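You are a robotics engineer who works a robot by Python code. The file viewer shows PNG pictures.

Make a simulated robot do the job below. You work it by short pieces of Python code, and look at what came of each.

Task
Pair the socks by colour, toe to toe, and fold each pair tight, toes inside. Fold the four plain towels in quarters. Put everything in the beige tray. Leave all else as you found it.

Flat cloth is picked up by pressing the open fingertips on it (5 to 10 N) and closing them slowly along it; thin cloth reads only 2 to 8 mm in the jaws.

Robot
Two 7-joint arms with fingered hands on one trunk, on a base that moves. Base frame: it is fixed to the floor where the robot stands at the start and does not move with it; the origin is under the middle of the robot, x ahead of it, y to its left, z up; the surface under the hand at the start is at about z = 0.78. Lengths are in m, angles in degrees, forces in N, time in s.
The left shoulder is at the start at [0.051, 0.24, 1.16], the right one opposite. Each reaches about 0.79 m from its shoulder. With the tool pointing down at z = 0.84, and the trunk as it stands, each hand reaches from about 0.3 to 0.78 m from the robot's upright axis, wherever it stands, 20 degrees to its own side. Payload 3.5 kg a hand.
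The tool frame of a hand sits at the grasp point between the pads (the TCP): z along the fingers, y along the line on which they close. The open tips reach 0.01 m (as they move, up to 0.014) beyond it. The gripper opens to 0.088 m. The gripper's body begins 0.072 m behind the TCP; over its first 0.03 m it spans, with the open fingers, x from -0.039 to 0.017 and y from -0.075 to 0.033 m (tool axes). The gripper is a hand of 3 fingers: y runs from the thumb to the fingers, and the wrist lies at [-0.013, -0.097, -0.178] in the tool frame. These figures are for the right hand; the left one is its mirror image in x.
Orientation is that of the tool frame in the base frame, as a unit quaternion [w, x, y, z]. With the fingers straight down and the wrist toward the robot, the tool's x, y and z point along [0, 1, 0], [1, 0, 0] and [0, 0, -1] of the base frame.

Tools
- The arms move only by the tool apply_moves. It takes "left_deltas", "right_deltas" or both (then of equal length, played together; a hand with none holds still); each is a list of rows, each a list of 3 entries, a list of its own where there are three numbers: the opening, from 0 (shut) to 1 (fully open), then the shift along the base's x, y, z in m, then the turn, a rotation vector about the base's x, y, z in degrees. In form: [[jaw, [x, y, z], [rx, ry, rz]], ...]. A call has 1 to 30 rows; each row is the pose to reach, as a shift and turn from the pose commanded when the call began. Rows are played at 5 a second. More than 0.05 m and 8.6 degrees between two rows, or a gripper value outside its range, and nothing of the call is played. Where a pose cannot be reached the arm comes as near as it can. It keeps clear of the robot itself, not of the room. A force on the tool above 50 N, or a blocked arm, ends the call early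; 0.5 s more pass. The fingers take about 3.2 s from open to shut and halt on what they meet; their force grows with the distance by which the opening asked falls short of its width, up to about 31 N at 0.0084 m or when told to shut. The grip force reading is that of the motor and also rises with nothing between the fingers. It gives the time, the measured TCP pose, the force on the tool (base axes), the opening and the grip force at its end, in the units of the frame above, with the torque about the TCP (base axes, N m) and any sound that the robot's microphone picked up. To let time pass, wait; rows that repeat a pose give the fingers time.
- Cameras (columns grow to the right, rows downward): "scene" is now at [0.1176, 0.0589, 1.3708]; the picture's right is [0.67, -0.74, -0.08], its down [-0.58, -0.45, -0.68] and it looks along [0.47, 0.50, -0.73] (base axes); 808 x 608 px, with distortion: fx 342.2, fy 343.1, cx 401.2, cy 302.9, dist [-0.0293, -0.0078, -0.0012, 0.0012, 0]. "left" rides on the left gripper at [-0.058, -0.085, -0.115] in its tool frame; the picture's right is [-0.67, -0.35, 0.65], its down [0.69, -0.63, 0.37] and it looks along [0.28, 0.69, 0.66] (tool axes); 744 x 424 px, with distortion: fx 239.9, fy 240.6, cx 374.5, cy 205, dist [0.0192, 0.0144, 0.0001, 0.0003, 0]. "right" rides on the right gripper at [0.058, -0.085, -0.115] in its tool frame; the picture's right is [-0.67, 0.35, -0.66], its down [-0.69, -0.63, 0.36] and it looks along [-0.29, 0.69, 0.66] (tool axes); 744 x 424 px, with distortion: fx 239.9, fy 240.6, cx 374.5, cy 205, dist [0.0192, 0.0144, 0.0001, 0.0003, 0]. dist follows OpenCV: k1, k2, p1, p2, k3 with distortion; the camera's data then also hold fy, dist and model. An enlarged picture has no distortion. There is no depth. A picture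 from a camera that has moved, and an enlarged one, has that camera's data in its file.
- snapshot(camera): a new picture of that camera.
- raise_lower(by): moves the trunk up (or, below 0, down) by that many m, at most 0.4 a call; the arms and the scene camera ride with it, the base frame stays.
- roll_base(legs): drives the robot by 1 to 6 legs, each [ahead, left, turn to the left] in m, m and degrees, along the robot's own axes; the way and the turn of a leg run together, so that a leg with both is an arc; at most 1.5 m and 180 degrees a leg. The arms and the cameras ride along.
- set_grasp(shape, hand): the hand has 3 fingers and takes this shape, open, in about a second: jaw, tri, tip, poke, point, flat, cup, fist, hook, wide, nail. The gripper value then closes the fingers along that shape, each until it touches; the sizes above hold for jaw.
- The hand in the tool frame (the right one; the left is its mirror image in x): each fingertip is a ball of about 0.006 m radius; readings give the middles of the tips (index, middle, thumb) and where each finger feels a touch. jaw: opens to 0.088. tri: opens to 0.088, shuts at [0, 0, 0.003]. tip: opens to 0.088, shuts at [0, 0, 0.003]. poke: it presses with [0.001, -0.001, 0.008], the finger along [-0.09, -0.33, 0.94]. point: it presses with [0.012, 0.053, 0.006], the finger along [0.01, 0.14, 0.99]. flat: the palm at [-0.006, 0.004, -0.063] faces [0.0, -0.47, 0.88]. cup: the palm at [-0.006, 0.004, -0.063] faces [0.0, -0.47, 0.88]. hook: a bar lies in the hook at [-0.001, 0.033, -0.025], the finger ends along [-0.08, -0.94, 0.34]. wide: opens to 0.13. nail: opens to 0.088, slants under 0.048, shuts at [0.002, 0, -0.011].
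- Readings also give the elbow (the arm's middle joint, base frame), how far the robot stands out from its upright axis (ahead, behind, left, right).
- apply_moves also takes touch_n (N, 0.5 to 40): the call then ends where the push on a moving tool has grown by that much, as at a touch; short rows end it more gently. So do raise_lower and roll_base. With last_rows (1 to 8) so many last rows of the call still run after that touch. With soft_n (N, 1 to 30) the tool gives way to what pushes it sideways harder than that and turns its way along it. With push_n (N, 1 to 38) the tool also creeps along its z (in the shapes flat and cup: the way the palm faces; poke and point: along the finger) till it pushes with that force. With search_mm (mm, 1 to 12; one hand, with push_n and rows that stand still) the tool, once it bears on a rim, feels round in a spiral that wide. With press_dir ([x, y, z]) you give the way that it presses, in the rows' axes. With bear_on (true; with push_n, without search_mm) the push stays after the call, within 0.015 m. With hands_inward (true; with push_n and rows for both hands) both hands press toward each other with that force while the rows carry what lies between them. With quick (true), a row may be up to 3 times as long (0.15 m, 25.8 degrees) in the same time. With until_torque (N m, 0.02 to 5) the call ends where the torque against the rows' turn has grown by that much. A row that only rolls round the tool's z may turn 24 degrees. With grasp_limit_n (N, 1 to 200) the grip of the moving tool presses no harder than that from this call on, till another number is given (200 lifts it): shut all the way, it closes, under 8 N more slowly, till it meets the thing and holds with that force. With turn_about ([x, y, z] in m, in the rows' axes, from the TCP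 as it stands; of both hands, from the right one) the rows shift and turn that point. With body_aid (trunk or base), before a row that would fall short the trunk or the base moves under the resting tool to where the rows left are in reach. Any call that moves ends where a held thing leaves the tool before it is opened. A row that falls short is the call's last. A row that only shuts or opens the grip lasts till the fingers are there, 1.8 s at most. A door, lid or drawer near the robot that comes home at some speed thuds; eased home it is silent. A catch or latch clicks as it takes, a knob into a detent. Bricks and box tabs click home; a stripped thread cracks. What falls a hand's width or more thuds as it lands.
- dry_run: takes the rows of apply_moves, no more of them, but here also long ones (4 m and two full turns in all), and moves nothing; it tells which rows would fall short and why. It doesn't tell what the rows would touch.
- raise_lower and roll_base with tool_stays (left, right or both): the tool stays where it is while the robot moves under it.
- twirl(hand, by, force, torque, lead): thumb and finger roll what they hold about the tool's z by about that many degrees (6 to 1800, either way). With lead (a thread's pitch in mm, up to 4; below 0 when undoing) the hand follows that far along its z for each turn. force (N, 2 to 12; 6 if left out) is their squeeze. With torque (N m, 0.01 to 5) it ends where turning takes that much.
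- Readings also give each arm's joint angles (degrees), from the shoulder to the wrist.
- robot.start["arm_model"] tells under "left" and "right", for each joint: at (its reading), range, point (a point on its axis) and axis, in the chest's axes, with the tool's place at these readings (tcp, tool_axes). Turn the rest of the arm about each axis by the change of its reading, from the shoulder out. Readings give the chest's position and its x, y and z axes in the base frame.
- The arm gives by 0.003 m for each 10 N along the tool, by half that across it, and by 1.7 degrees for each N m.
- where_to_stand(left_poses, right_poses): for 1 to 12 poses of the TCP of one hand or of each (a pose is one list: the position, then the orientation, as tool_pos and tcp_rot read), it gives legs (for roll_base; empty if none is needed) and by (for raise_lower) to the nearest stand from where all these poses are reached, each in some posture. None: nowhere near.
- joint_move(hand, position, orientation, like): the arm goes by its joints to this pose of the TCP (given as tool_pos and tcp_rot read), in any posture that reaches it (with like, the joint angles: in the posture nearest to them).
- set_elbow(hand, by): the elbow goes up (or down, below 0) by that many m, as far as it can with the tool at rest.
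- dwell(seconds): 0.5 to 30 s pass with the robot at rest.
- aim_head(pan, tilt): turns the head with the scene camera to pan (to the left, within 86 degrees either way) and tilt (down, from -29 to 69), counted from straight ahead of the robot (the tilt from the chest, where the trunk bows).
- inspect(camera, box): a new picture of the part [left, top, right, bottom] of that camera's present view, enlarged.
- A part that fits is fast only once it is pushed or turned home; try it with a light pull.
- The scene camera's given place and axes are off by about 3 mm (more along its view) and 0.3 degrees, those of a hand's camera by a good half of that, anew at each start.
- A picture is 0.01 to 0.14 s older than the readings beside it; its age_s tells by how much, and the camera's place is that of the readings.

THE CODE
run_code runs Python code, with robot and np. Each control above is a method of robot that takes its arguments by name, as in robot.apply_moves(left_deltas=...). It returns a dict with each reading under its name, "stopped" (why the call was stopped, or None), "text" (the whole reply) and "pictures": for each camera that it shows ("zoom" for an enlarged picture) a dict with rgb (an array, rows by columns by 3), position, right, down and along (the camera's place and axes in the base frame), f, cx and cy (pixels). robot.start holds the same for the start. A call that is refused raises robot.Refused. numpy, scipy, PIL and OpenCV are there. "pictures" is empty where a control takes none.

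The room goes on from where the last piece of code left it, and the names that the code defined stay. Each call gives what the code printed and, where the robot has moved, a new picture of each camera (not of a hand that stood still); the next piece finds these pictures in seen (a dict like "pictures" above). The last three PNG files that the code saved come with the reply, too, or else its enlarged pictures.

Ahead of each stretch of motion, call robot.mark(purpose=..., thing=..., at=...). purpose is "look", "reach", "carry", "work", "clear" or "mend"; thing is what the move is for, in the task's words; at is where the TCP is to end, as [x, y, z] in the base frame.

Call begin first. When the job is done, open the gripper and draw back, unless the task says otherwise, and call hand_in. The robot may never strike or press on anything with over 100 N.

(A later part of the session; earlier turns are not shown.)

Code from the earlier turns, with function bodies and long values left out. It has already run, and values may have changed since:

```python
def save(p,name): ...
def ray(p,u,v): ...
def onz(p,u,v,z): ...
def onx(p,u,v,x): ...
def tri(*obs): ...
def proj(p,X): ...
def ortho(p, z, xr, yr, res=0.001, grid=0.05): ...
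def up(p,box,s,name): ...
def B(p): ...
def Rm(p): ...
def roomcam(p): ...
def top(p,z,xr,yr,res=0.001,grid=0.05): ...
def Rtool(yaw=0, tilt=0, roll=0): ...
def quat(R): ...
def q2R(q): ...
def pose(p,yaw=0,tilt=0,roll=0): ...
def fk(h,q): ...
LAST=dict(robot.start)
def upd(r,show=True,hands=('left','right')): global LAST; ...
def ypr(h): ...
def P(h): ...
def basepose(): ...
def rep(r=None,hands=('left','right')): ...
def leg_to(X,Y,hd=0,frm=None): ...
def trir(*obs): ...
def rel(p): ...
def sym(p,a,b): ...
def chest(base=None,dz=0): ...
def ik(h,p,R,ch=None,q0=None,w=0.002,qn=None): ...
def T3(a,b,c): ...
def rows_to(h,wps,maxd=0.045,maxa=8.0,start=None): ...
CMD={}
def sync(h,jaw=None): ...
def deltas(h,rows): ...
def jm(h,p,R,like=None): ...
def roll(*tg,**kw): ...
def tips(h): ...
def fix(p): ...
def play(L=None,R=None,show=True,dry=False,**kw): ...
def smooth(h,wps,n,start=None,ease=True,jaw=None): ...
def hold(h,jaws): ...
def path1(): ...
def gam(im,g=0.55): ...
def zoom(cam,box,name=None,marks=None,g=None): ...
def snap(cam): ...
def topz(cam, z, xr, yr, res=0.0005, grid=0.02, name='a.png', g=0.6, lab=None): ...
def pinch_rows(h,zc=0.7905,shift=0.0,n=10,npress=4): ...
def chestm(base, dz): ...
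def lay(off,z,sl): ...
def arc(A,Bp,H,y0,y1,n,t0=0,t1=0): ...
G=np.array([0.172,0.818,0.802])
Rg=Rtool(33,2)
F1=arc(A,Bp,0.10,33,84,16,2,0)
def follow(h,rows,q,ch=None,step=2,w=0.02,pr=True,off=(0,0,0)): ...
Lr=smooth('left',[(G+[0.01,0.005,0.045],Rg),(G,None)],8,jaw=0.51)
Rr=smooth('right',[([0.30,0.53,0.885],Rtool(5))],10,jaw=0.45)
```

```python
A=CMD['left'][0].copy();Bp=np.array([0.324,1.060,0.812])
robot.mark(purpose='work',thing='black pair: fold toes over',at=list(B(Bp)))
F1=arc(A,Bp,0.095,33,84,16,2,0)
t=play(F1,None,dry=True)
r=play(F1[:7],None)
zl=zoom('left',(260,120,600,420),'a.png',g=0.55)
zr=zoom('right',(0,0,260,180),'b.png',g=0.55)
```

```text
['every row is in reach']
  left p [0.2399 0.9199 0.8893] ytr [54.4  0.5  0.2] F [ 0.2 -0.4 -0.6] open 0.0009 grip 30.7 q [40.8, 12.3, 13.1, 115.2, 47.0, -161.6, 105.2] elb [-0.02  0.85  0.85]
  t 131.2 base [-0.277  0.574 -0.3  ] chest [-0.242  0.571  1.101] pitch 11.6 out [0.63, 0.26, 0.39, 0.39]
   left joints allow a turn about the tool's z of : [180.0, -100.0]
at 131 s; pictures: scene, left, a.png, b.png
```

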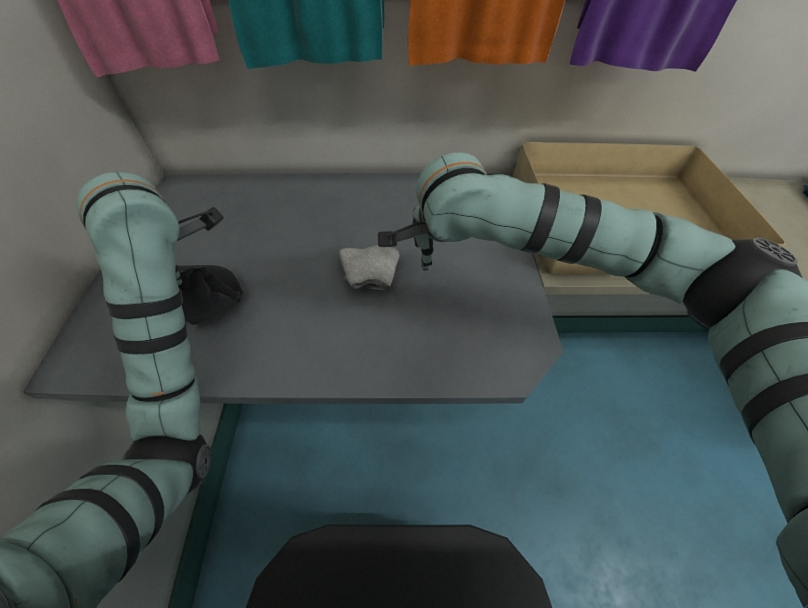

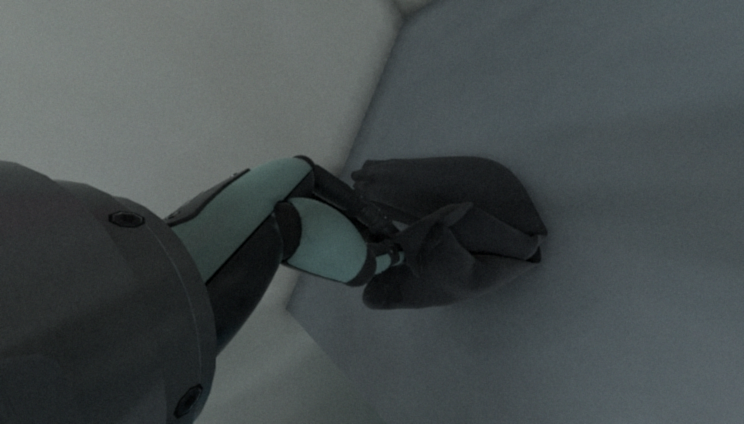

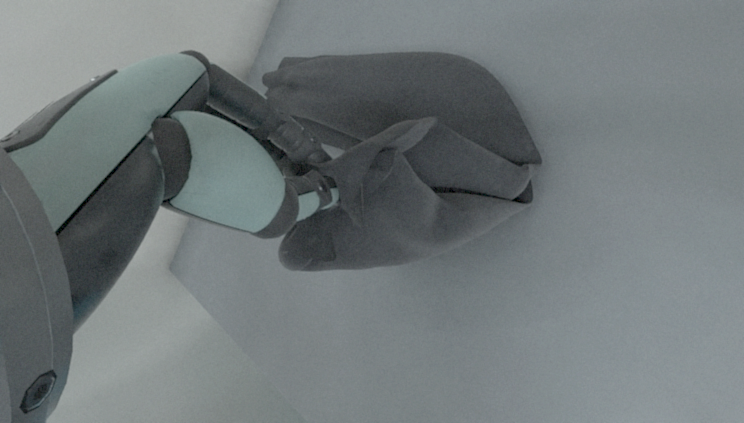

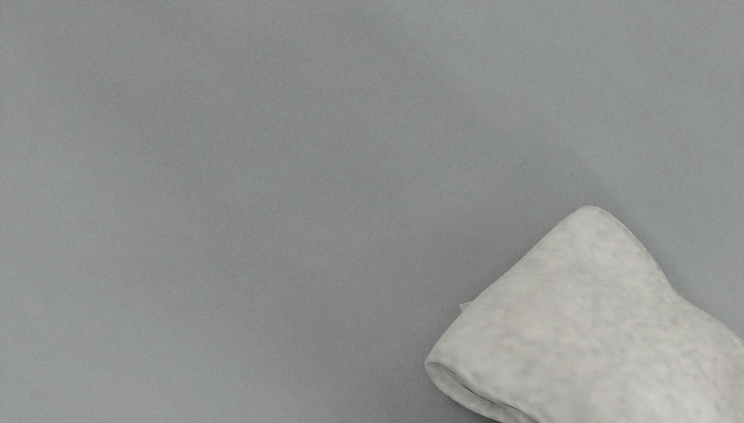

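```python
r=play(F1[7:],None)
zl=zoom('left',(260,100,700,424),'a.png',g=0.55)
za=topz('scene',0.79,(0.22,0.42),(0.86,1.17),res=0.0003,name='b.png',g=0.55)
za=topz('left',0.79,(0.22,0.42),(0.86,1.17),res=0.0003,name='c.png',g=0.55)
```

```text
left p [0.324  1.0607 0.8087] ytr [83.9 -0.3  0. ] F [-0.6 -2.   2.5] open 0.0009 grip 31.2 q [50.2, 30.0, 11.0, 66.8, 27.0, -123.0, 110.8] elb [0.02 0.93 0.92]
  t 133.7 base [-0.277  0.574 -0.3  ] chest [-0.241  0.572  1.101] pitch 11.6 out [0.66, 0.26, 0.54, 0.39]
   left joints allow a turn about the tool's z of : [140.0, -40.0]
at 134 s; pictures: scene, left, a.png, b.png, c.png
```

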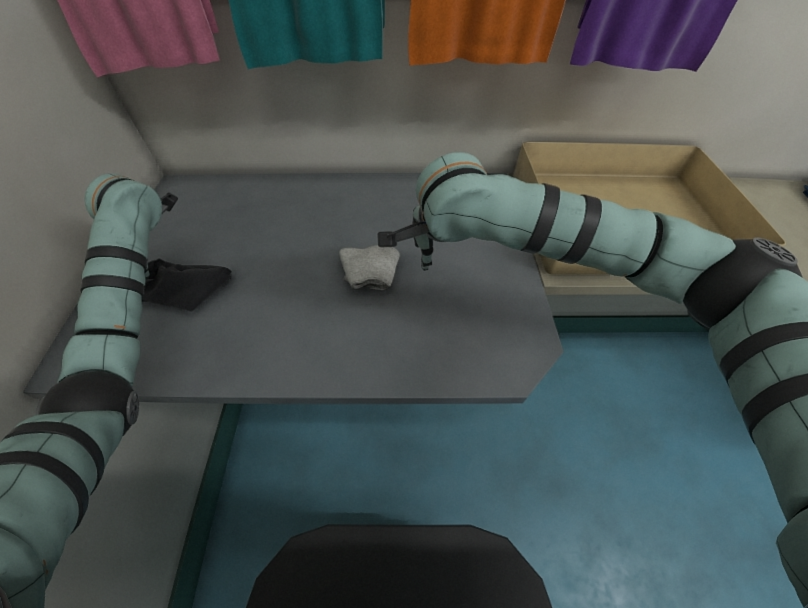

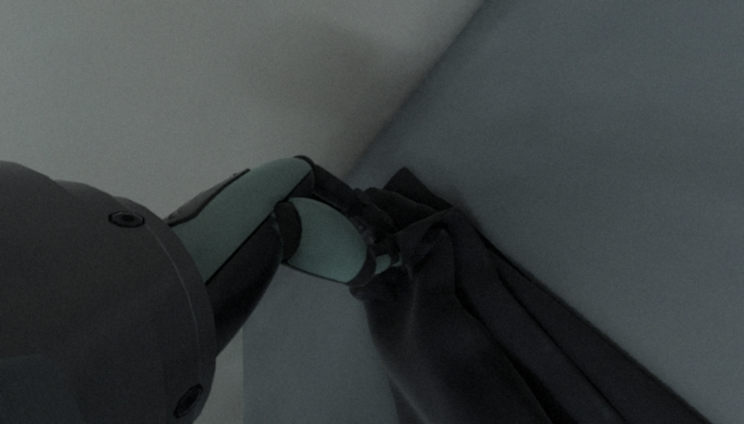

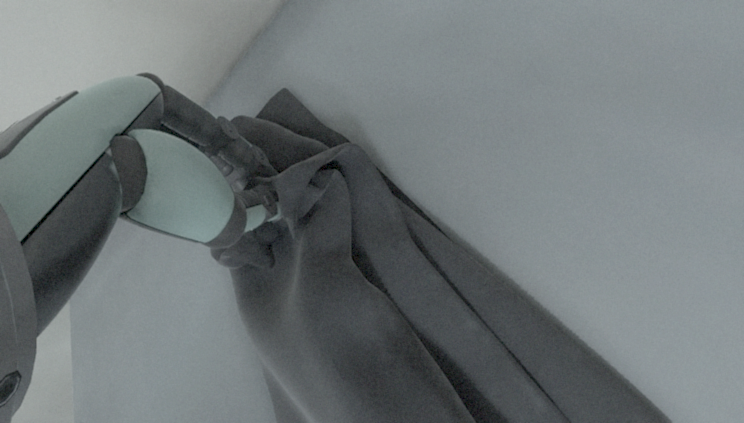

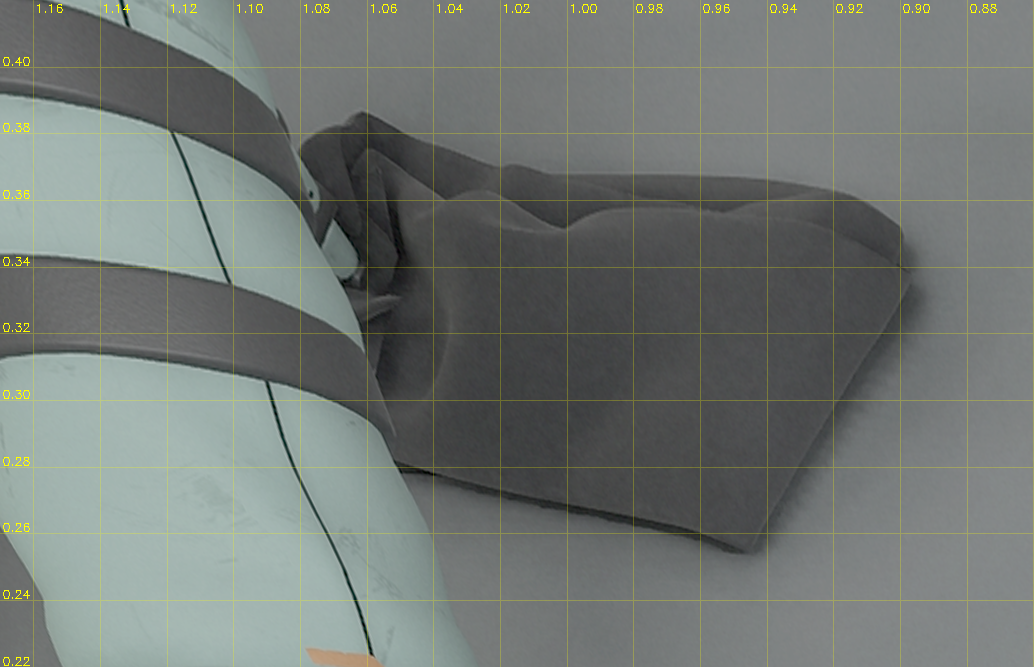

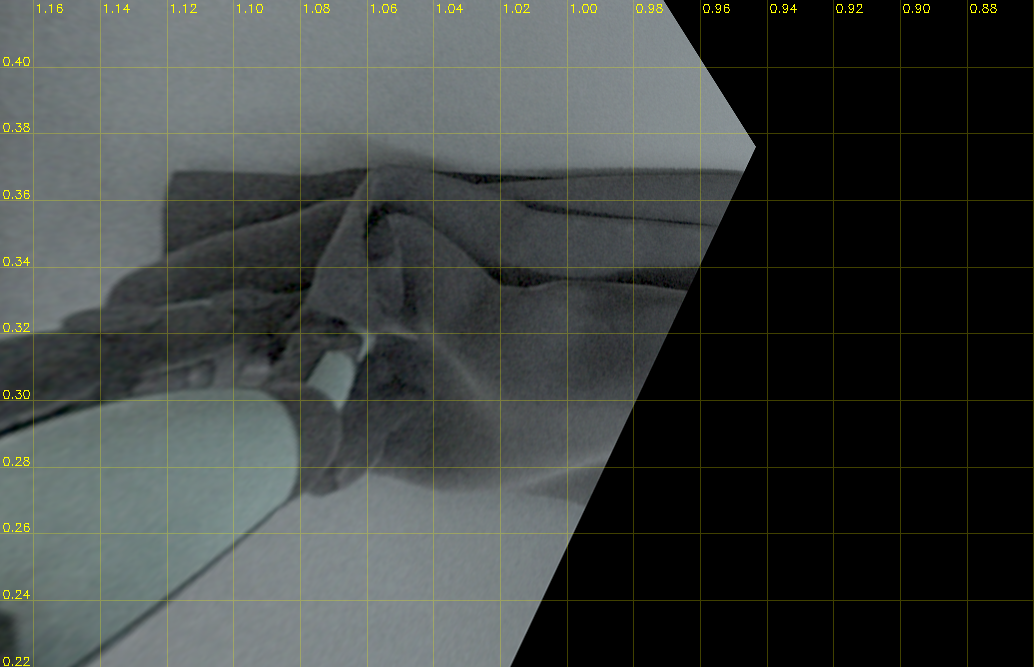

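```python
G=np.array([0.318,0.922,0.803])
robot.mark(purpose='reach',thing='heel end of the black pair',at=list(B(G)))
p,R,_=CMD['left'];p2=np.array([p[0],p[1],0.808]);ty=R[:,1]*[1,1,0]
Lr=[(j,p2+ty*0.035*j,R) for j in (0.06,0.12,0.18,0.22)]
Lr+=[Lr[-1]];pe=Lr[-1][1]
Lr+=smooth('left',[(pe+[0,0,0.04],None),([0.318,0.95,0.845],Rtool(74,3)),(G+[0,0,0.018],None)],9,start=(pe,R,0.22),jaw=0.3)
r=play(Lr,None)
zl=zoom('left',(260,60,700,424),'a.png',g=0.55)
za=topz('scene',0.79,(0.22,0.42),(0.86,1.17),res=0.0003,name='b.png',g=0.55)
```

```text
left p [0.3176 0.9215 0.8175] ytr [74.2  2.7  0.2] F [1.7 1.3 2.4] open 0.0261 grip 0.1 q [47.6, 14.9, 5.0, 84.2, 24.4, -137.8, 117.0] elb [0.01 0.85 0.88]
  t 136.9 base [-0.277  0.574 -0.3  ] chest [-0.241  0.571  1.101] pitch 11.6 out [0.64, 0.26, 0.4, 0.39]
   left joints allow a turn about the tool's z of : [180.0, -60.0]
at 137 s; pictures: scene, left, a.png, b.png
```

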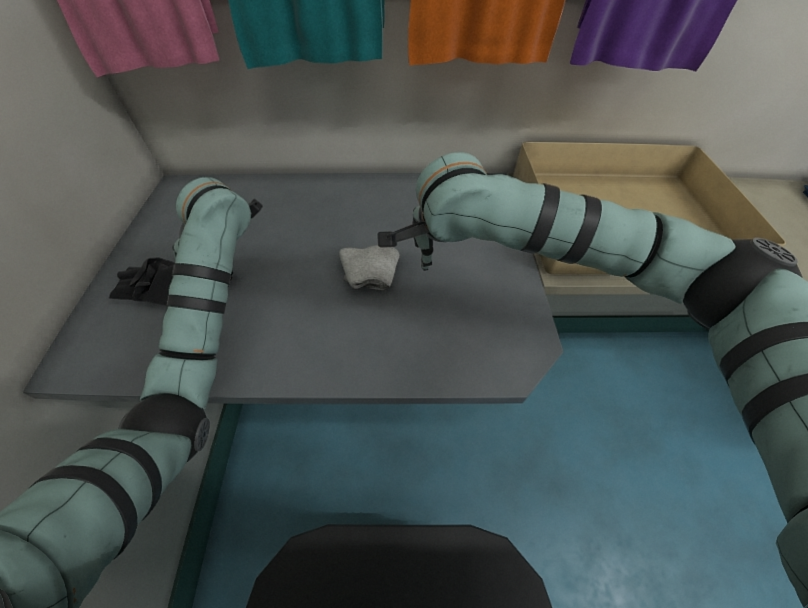

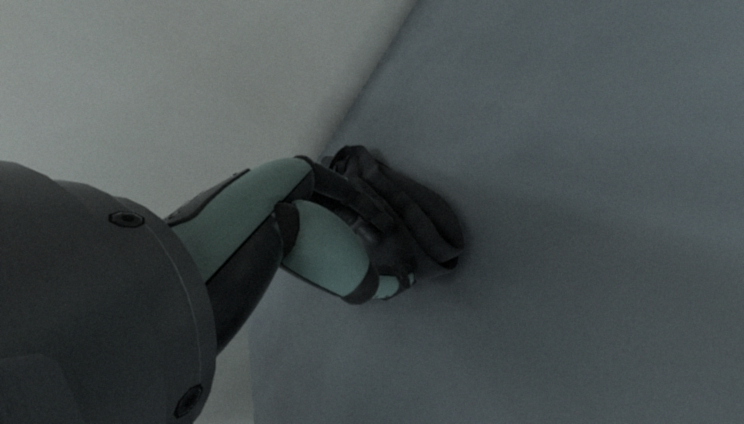

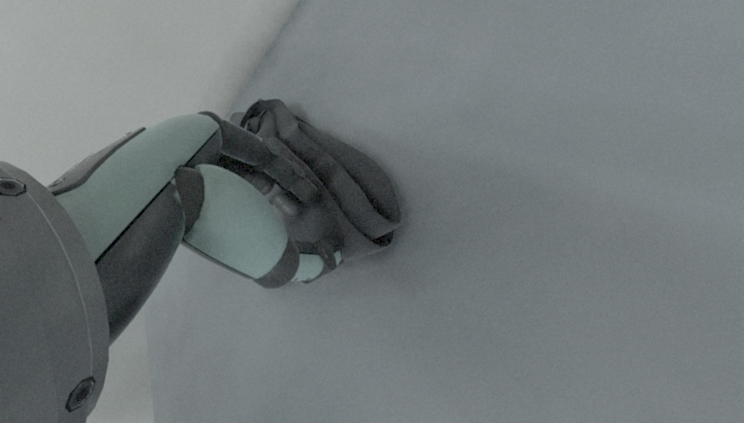

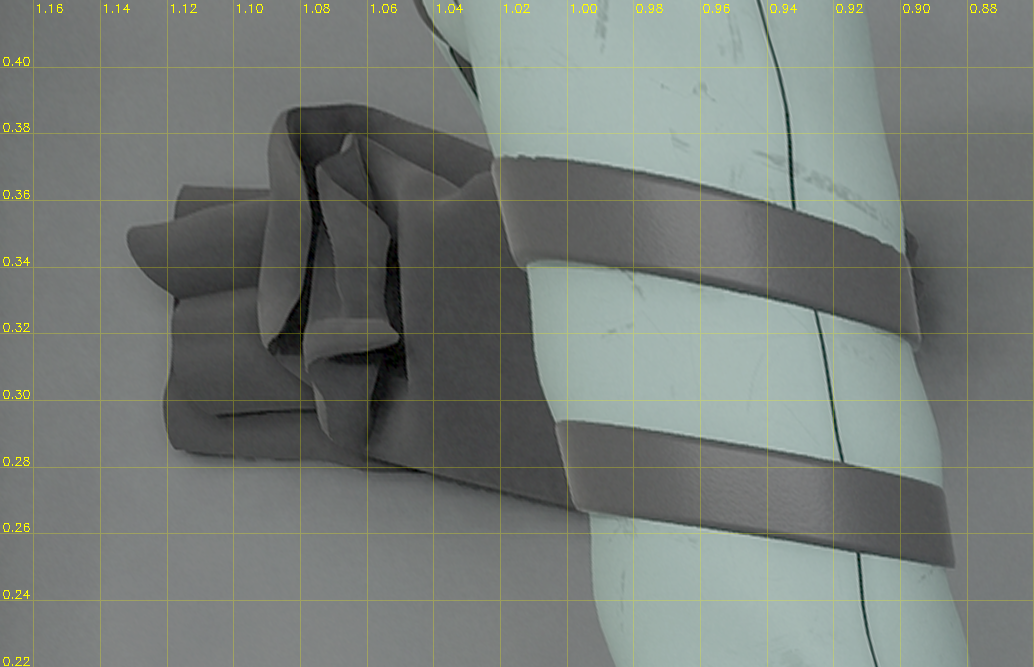

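```python
Lr=[(0.3,G+[0,-0.002,0.006],CMD['left'][1]),(0.3,G+[0,-0.002,-0.003],CMD['left'][1])]
r=play(Lr,None,show=False)
r=play(pinch_rows('left',zc=0.7925,shift=0.004,n=7),None,push_n=8)
zl=zoom('left',(260,100,560,380),'a.png',g=0.55)
```

```text
left p [0.3184 0.9225 0.7951] ytr [74.1  2.9  0.1] F [ 0.6 -2.7  9.3] open 0.0041 grip 31.1 q [46.1, 15.8, 3.0, 81.7, 23.0, -132.7, 116.9] elb [0.01 0.86 0.87]
  t 141.3 base [-0.277  0.574 -0.3  ] chest [-0.243  0.57   1.101] pitch 11.5 out [0.64, 0.26, 0.4, 0.39]
   left_mean force : [0.91, -2.42, 9.06]
   right_mean force : [-1.78, 0.91, 0.45]
   left joints allow a turn about the tool's z of : [180.0, -60.0]
at 142 s; pictures: scene, left, a.png
```

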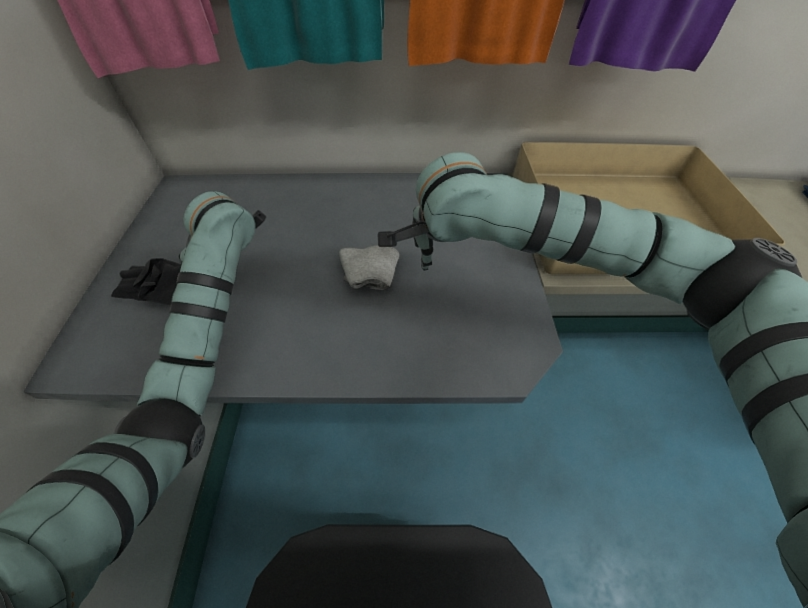

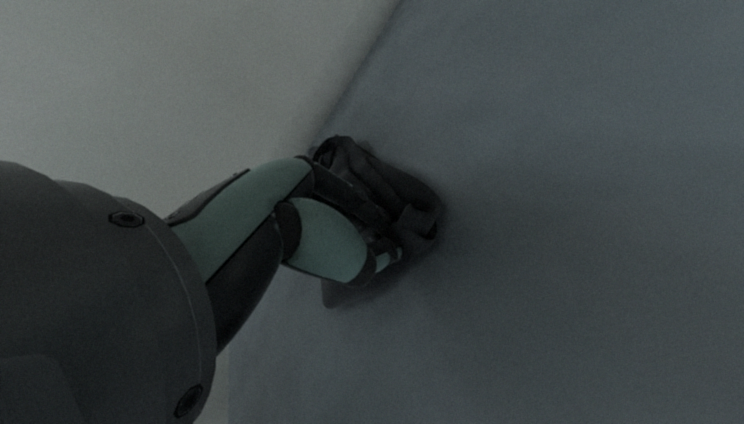

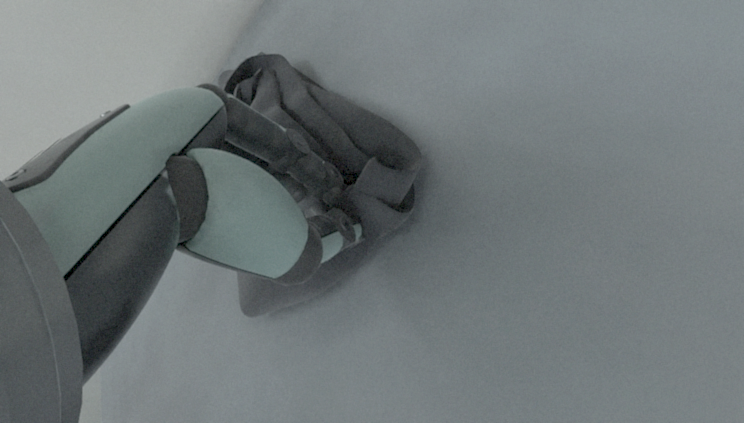

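```python
A=CMD['left'][0].copy();Bp=np.array([0.331,1.103,0.826])
robot.mark(purpose='work',thing='black pair: fold over the toes',at=list(B(Bp)))
F2=arc(A,Bp,0.07,74,86,14,3,-2)
t=play(F2,None,dry=True)
if 'short' not in t:
    r=play(F2,None)
    zl=zoom('left',(260,100,700,424),'a.png',g=0.55)
    za=topz('scene',0.80,(0.22,0.42),(0.94,1.17),res=0.0003,name='b.png',g=0.55)
```

```text
['every row is in reach']
  left p [0.3312 1.1038 0.824 ] ytr [85.7 -2.1 -0.1] F [-0.3  0.1  0.9] open 0.0038 grip 30.8 q [54.8, 35.4, 12.3, 56.8, 27.0, -117.1, 106.0] elb [0.04 0.94 0.95]
  t 145.7 base [-0.277  0.574 -0.3  ] chest [-0.242  0.572  1.101] pitch 11.6 out [0.67, 0.26, 0.58, 0.39]
   left joints allow a turn about the tool's z of : [120.0, -20.0]
at 148 s; pictures: scene, left, a.png, b.png
```

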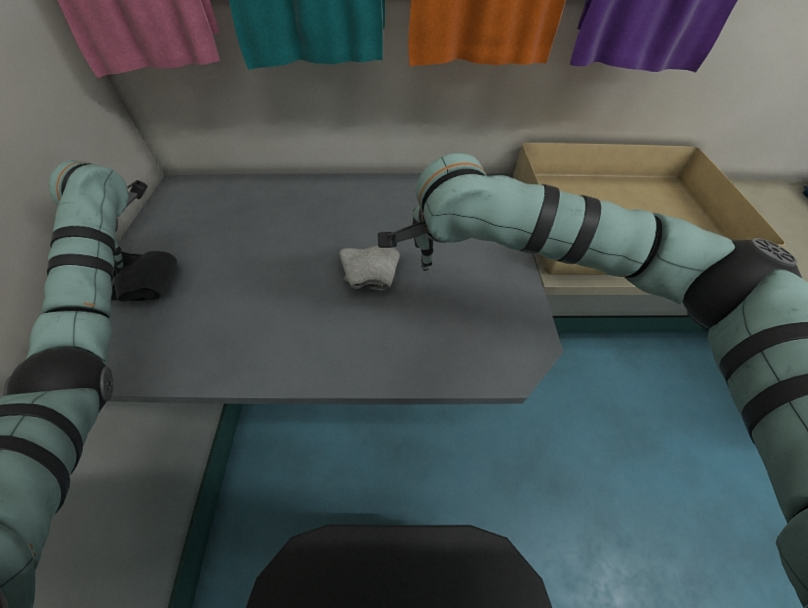

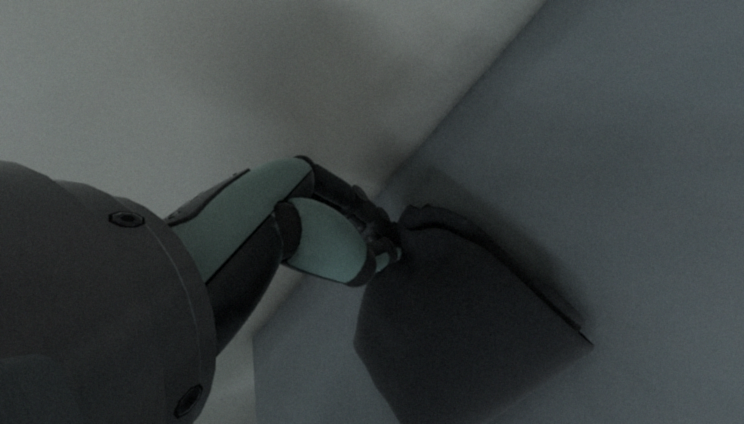

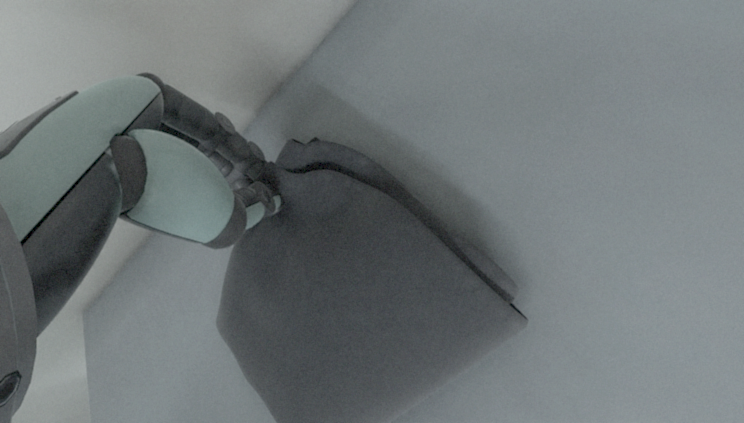

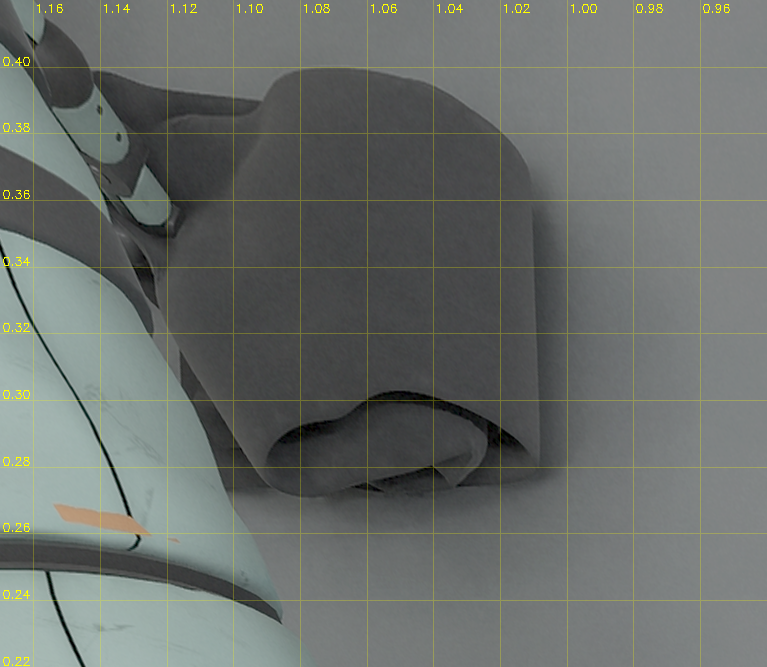

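```python
robot.mark(purpose='clear',thing='black pair',at=list(B([0.32,1.03,0.88])))
p,R,_=CMD['left'];p2=np.array([p[0],p[1]+0.005,0.813]);ty=R[:,1]*[1,1,0]
Lr=[(0.0,(p+p2)/2,R),(0.0,p2,R)]+[(j,p2+ty*0.035*j,R) for j in (0.08,0.16,0.24)]
Lr+=[Lr[-1]];pe=Lr[-1][1]
Lr+=smooth('left',[(pe+[0,-0.003,0.04],Rtool(80)),([0.32,1.045,0.872],Rtool(12))],13,start=(pe,R,0.24),jaw=0.9)
Rr=hold('right',[0.45]*7)+smooth('right',[([0.345,0.625,0.872],Rtool(0))],12,jaw=0.9)
t=play(Lr,Rr,dry=True)
if 'short' not in t:
    r=play(Lr,Rr)
    zl=zoom('left',(300,120,640,424),'a.png',g=0.55)
    za=topz('scene',0.80,(0.22,0.42),(0.94,1.17),res=0.0003,name='b.png',g=0.55)
```

```text
['every row is in reach']
  left p [0.32   1.0464 0.8689] ytr [11.9 -0.4  0.3] F [ 0.7 -0.1  0.4] open 0.0803 grip 0.0 q [38.2, 45.9, 12.5, 84.9, 65.2, -100.8, 39.4] elb [-0.04  1.01  0.93]
  right p [0.3452 0.6255 0.8721] ytr [ 0.3  0.2 -0.2] F [-0.8  0.6 -1.4] open 0.078 grip 0.1 q [88.5, 17.9, -64.9, 70.6, 69.1, -94.6, 98.6] elb [0.11 0.36 1.05]
  t 153.7 base [-0.277  0.574 -0.3  ] chest [-0.242  0.573  1.101] pitch 11.6 out [0.68, 0.26, 0.52, 0.3]
   left joints allow a turn about the tool's z of : [80.0, -120.0]
   right joints allow a turn about the tool's z of : [50.0, -90.0]
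at 154 s; pictures: scene, right, left, a.png, b.png
```

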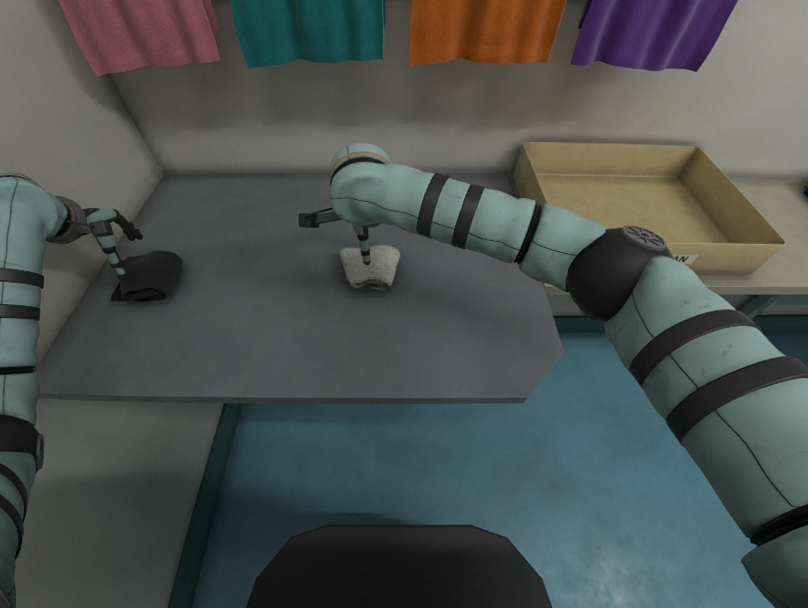

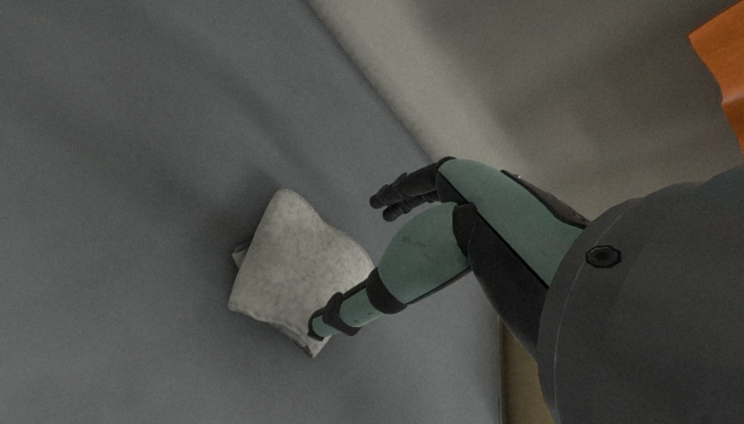

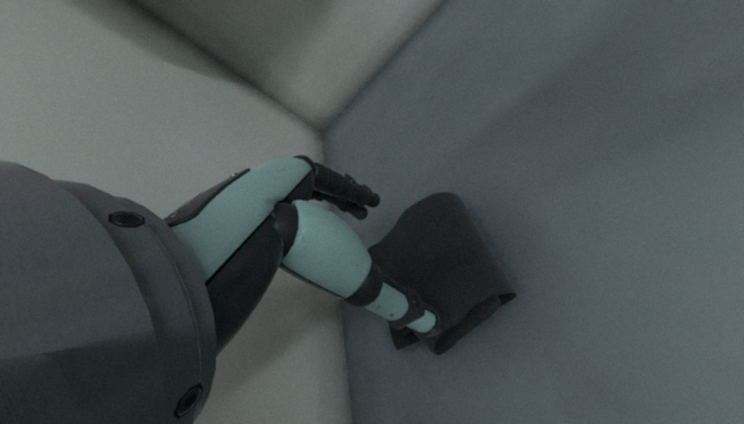

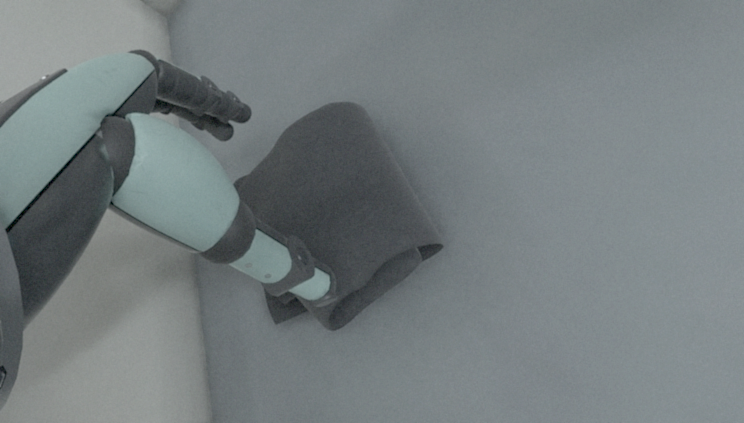

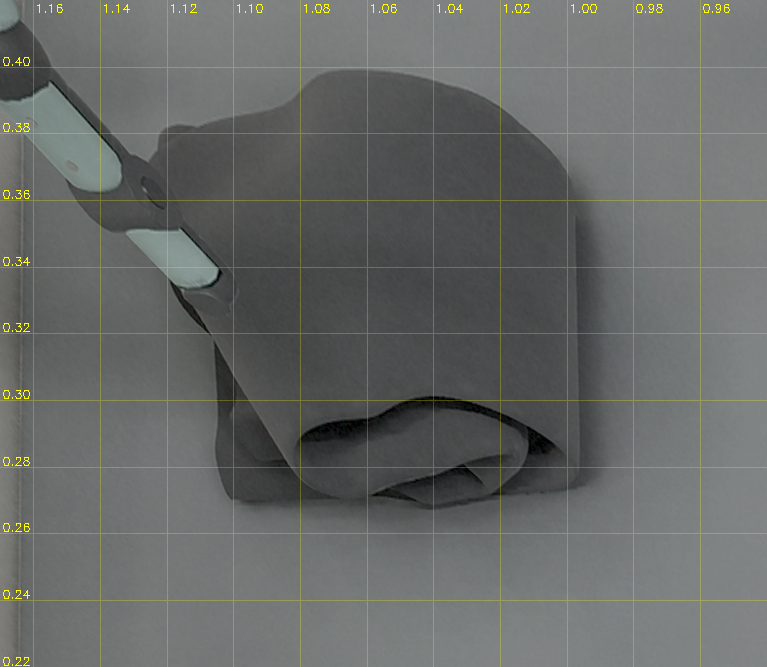

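```python
GL=np.array([0.321,1.052,0.792]);GR=np.array([0.346,0.627,0.792])
robot.mark(purpose='reach',thing='folded sock pairs',at=list(B(GL)))
upd(robot.set_grasp(shape='wide',hand='left'),False);r=upd(robot.set_grasp(shape='wide',hand='right'))
print(LAST['left_fingertips'],LAST['right_fingertips'])
sync('left',1.0);sync('right',1.0)
Lr=smooth('left',[(GL+[0,0,0.03],Rtool(2)),(GL,None)],5,jaw=0.92);Rr=smooth('right',[(GR+[0,0,0.03],Rtool(-3)),(GR,None)],5,jaw=0.92)
r=play(Lr,Rr)
print(LAST['left_fingertips'],LAST['right_fingertips'])
```

```text
left p [0.3201 1.0464 0.869 ] ytr [12.1 -0.4  0.1] F [ 0.7 -0.1  0.4] open 0.1296 grip 0.0 q [38.2, 45.9, 12.6, 84.9, 65.2, -100.8, 39.6] elb [-0.04  1.01  0.93]
  right p [0.3451 0.6255 0.872 ] ytr [ 0.3  0.2 -0.1] F [-1.   0.5 -1.4] open 0.1273 grip 0.1 q [88.4, 18.0, -64.9, 70.8, 69.0, -94.6, 98.7] elb [0.11 0.36 1.05]
  t 155.5 base [-0.277  0.574 -0.3  ] chest [-0.242  0.573  1.101] pitch 11.6 out [0.7, 0.26, 0.52, 0.3]
[[-0.0049, 0.0695, -0.0125], [0.0096, 0.0715, -0.011], [-0.0001, -0.0711, -0.0131]] [[0.0048, 0.0699, -0.0125], [-0.0096, 0.0704, -0.0098], [-0.0007, -0.0698, -0.0111]]
  left p [0.3201 1.0515 0.792 ] ytr [ 1.7  0.3 -0. ] F [ 1.1 -1.7  1.8] open 0.1177 grip 4.6 q [33.7, 43.0, 12.2, 76.4, 64.7, -84.2, 17.3] elb [-0.06  1.    0.91]
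  right p [0.3457 0.6275 0.7922] ytr [-3.1 -0.2  0.1] F [-1.6  0.4 -0.2] open 0.1203 grip 0.1 q [82.6, 12.7, -68.7, 62.5, 59.7, -86.3, 99.8] elb [0.1  0.37 1.01]
  t 157.0 base [-0.277  0.574 -0.3  ] chest [-0.242  0.573  1.101] pitch 11.6 out [0.7, 0.26, 0.55, 0.3]
   left joints allow a turn about the tool's z of : [60.0, -120.0]
   right joints allow a turn about the tool's z of : [40.0, -90.0]
[[-0.0053, 0.0601, -0.0055], [0.0086, 0.0641, -0.0063], [0.0001, -0.0593, -0.0043]] [[0.0038, 0.0632, -0.0065], [-0.0089, 0.066, -0.0069], [0.0002, -0.0623, -0.0058]]
at 158 s; pictures: scene, right, left
```

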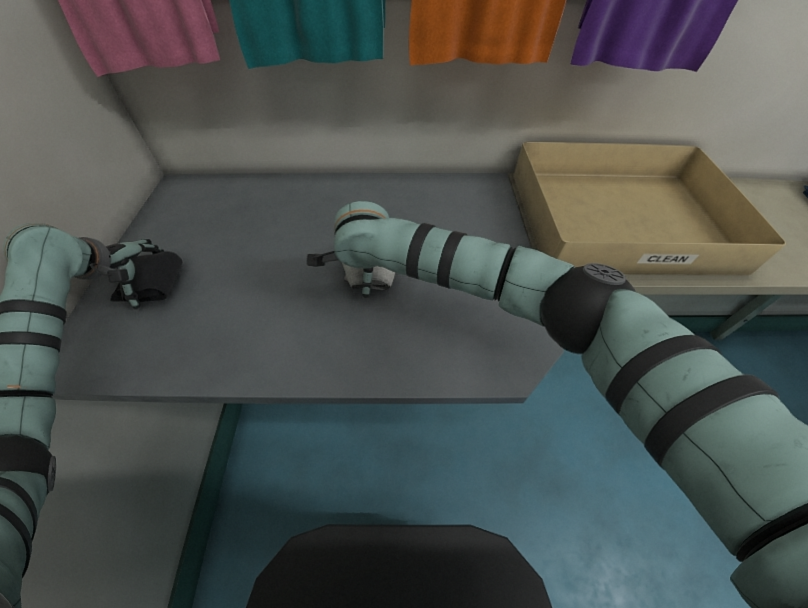

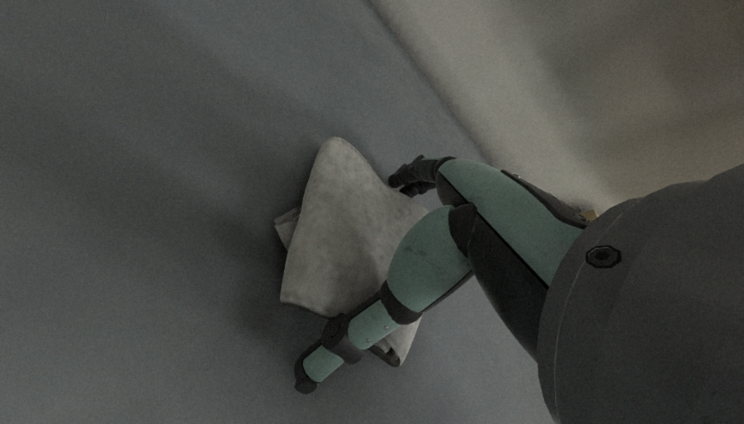

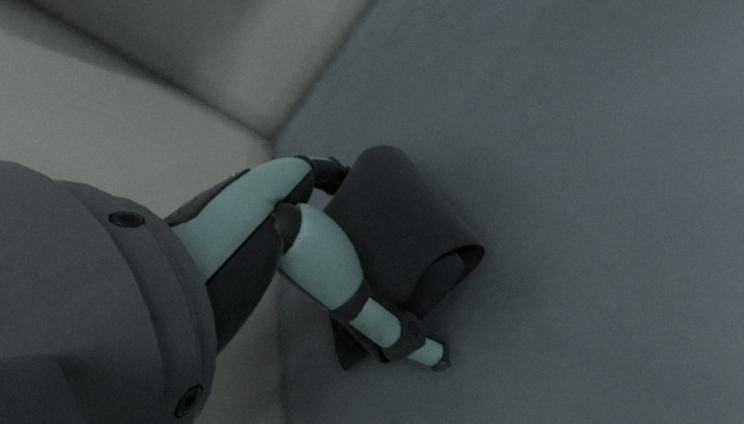

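```python
def wide_rows(h,jend):
    p,R,j=CMD[h];rows=[]
    for k,jj in enumerate(np.arange(0.88,jend-1e-6,-0.04)):
        z=np.interp(jj,[0.66,0.72,0.8,0.88],[0.7908,0.7895,0.787,0.786])
        rows.append((jj,np.array([p[0],p[1]+0.0002*(k%2),z]),R))
    return rows+[rows[-1]]*2
r=play(wide_rows('left',0.36),wide_rows('right',0.36),grasp_limit_n=10)
print(LAST['left_fingertips'],LAST['right_fingertips'])
zl=zoom('left',(260,100,600,400),'a.png',g=0.55);zr=zoom('right',(180,80,520,400),'b.png',g=0.7)
```

```text
left p [0.3208 1.0518 0.7913] ytr [ 1.7  0.3 -0. ] F [ 0.8 -1.5  0.2] open 0.0325 grip 0.5 q [33.8, 43.0, 12.1, 76.0, 64.6, -83.8, 17.0] elb [-0.05  1.    0.91]
  right p [0.3459 0.6276 0.7905] ytr [-3.1 -0.2  0.1] F [-0.2 -0.8  0.2] open 0.047 grip 0.0 q [83.2, 12.8, -70.1, 62.1, 60.3, -85.2, 100.0] elb [0.1  0.37 1.01]
  t 164.6 base [-0.277  0.574 -0.3  ] chest [-0.242  0.573  1.101] pitch 11.6 out [0.68, 0.26, 0.55, 0.3]
   left_mean force : [1.03, -1.42, 0.23]
   right_mean force : [-0.08, -0.77, 0.08]
   left joints allow a turn about the tool's z of : [60.0, -120.0]
   right joints allow a turn about the tool's z of : [40.0, -90.0]
[[-0.0051, 0.0226, 0.0036], [0.0092, 0.0225, 0.0033], [0.0, -0.0218, 0.002]] [[0.0053, 0.0291, 0.003], [-0.0099, 0.03, 0.0032], [0.0002, -0.0302, 0.0017]]
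at 165 s; pictures: scene, right, left, a.png, b.png
```

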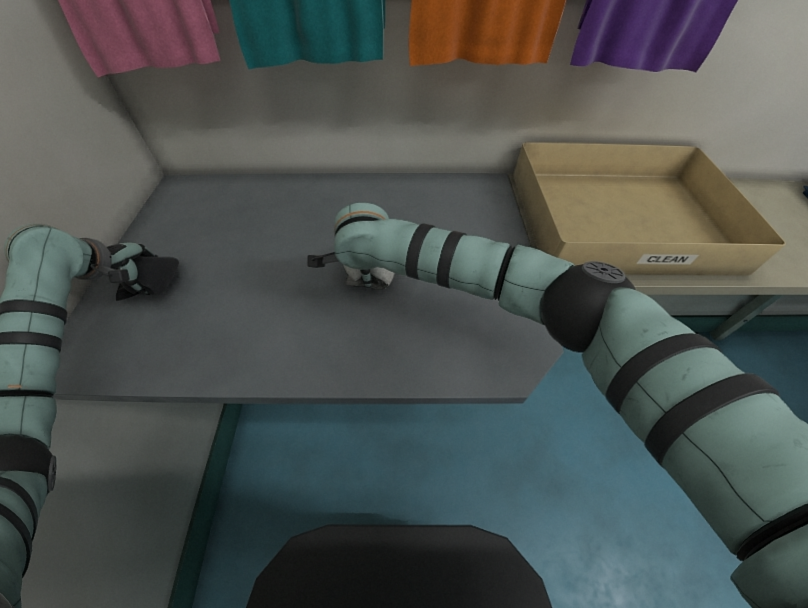

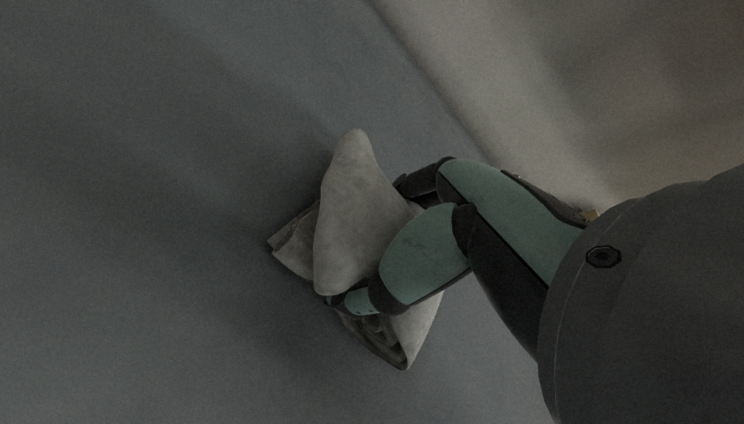

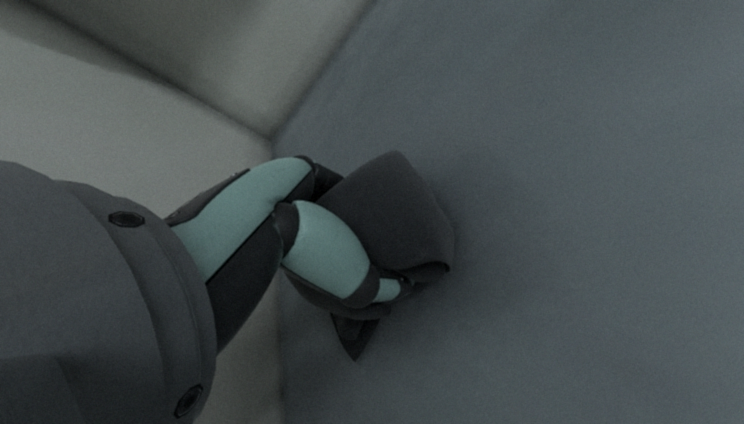

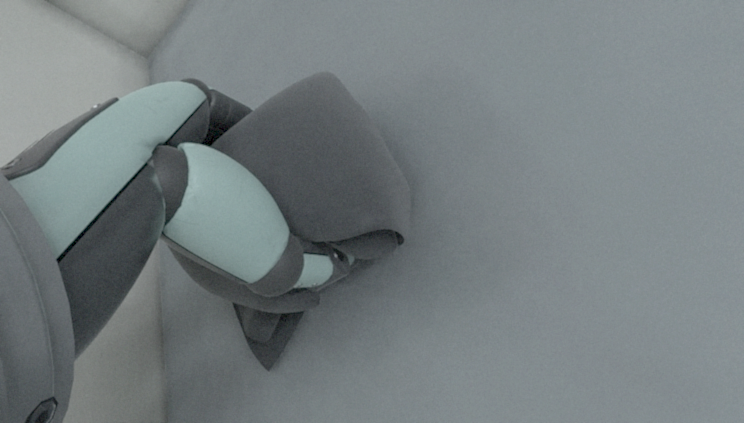

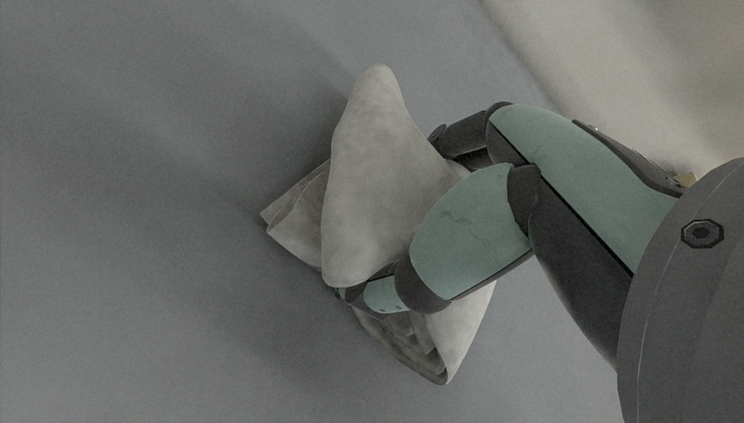

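```python
print(LAST['left_shape'],LAST['right_shape'])
robot.mark(purpose='carry',thing='folded sock pairs',at=list(B([0.45,-0.08,0.80])))
r=play(hold('left',[0.1,0.1]),hold('right',[0.07,0.07]),grasp_limit_n=6)
print(LAST['left_fingertips'],LAST['right_fingertips'])
pl,pr=CMD['left'][0],CMD['right'][0]
Lr=smooth('left',[(pl+[0,-0.005,0.07],None)],5);Rr=smooth('right',[(pr+[0,-0.005,0.07],None)],5)
r=play(Lr,Rr)
zl=zoom('scene',(60,190,220,320),'a.png',g=0.55);zr=zoom('scene',(300,190,460,320),'b.png',g=0.7)
```

```text
wide wide
  left p [0.3208 1.0518 0.7915] ytr [ 1.7  0.3 -0. ] F [ 0.7 -1.5  0.6] open 0.0223 grip 6.4 q [33.8, 43.0, 12.1, 76.0, 64.6, -83.9, 17.1] elb [-0.05  1.    0.91]
  right p [0.3459 0.6276 0.7905] ytr [-3.1 -0.2  0.1] F [-0.2 -0.9  0.3] open 0.013 grip 5.7 q [83.2, 12.7, -70.1, 62.0, 60.3, -85.2, 100.0] elb [0.1  0.37 1.01]
  t 166.7 base [-0.277  0.574 -0.3  ] chest [-0.242  0.573  1.101] pitch 11.6 out [0.67, 0.26, 0.55, 0.3]
   left_mean force : [0.83, -1.4, 0.35]
   right_mean force : [0.06, -0.79, 0.37]
   left joints allow a turn about the tool's z of : [60.0, -120.0]
   right joints allow a turn about the tool's z of : [40.0, -90.0]
[[-0.0056, 0.0162, 0.0036], [0.0091, 0.0157, 0.0038], [0.0002, -0.0137, 0.0016]] [[0.0051, 0.0096, 0.003], [-0.0091, 0.0101, 0.0027], [0.0002, -0.0121, 0.0019]]
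  left p [0.3205 1.0467 0.861 ] ytr [ 1.7  0.3 -0. ] F [-0.   0.5 -1. ] open 0.0191 grip 6.3 q [37.3, 47.5, 12.5, 81.7, 71.4, -95.6, 26.2] elb [-0.04  1.01  0.93]
  right p [0.3459 0.6226 0.8608] ytr [-3.1 -0.2  0.1] F [-0.6  0.3 -0.9] open 0.013 grip 6.4 q [87.3, 16.8, -64.8, 69.2, 67.9, -95.7, 101.8] elb [0.11 0.36 1.04]
  t 168.6 base [-0.277  0.574 -0.3  ] chest [-0.242  0.573  1.101] pitch 11.6 out [0.67, 0.26, 0.54, 0.3]
   left joints allow a turn about the tool's z of : [70.0, -130.0]
   right joints allow a turn about the tool's z of : [50.0, -90.0]
at 169 s; pictures: scene, right, left, a.png, b.png
```

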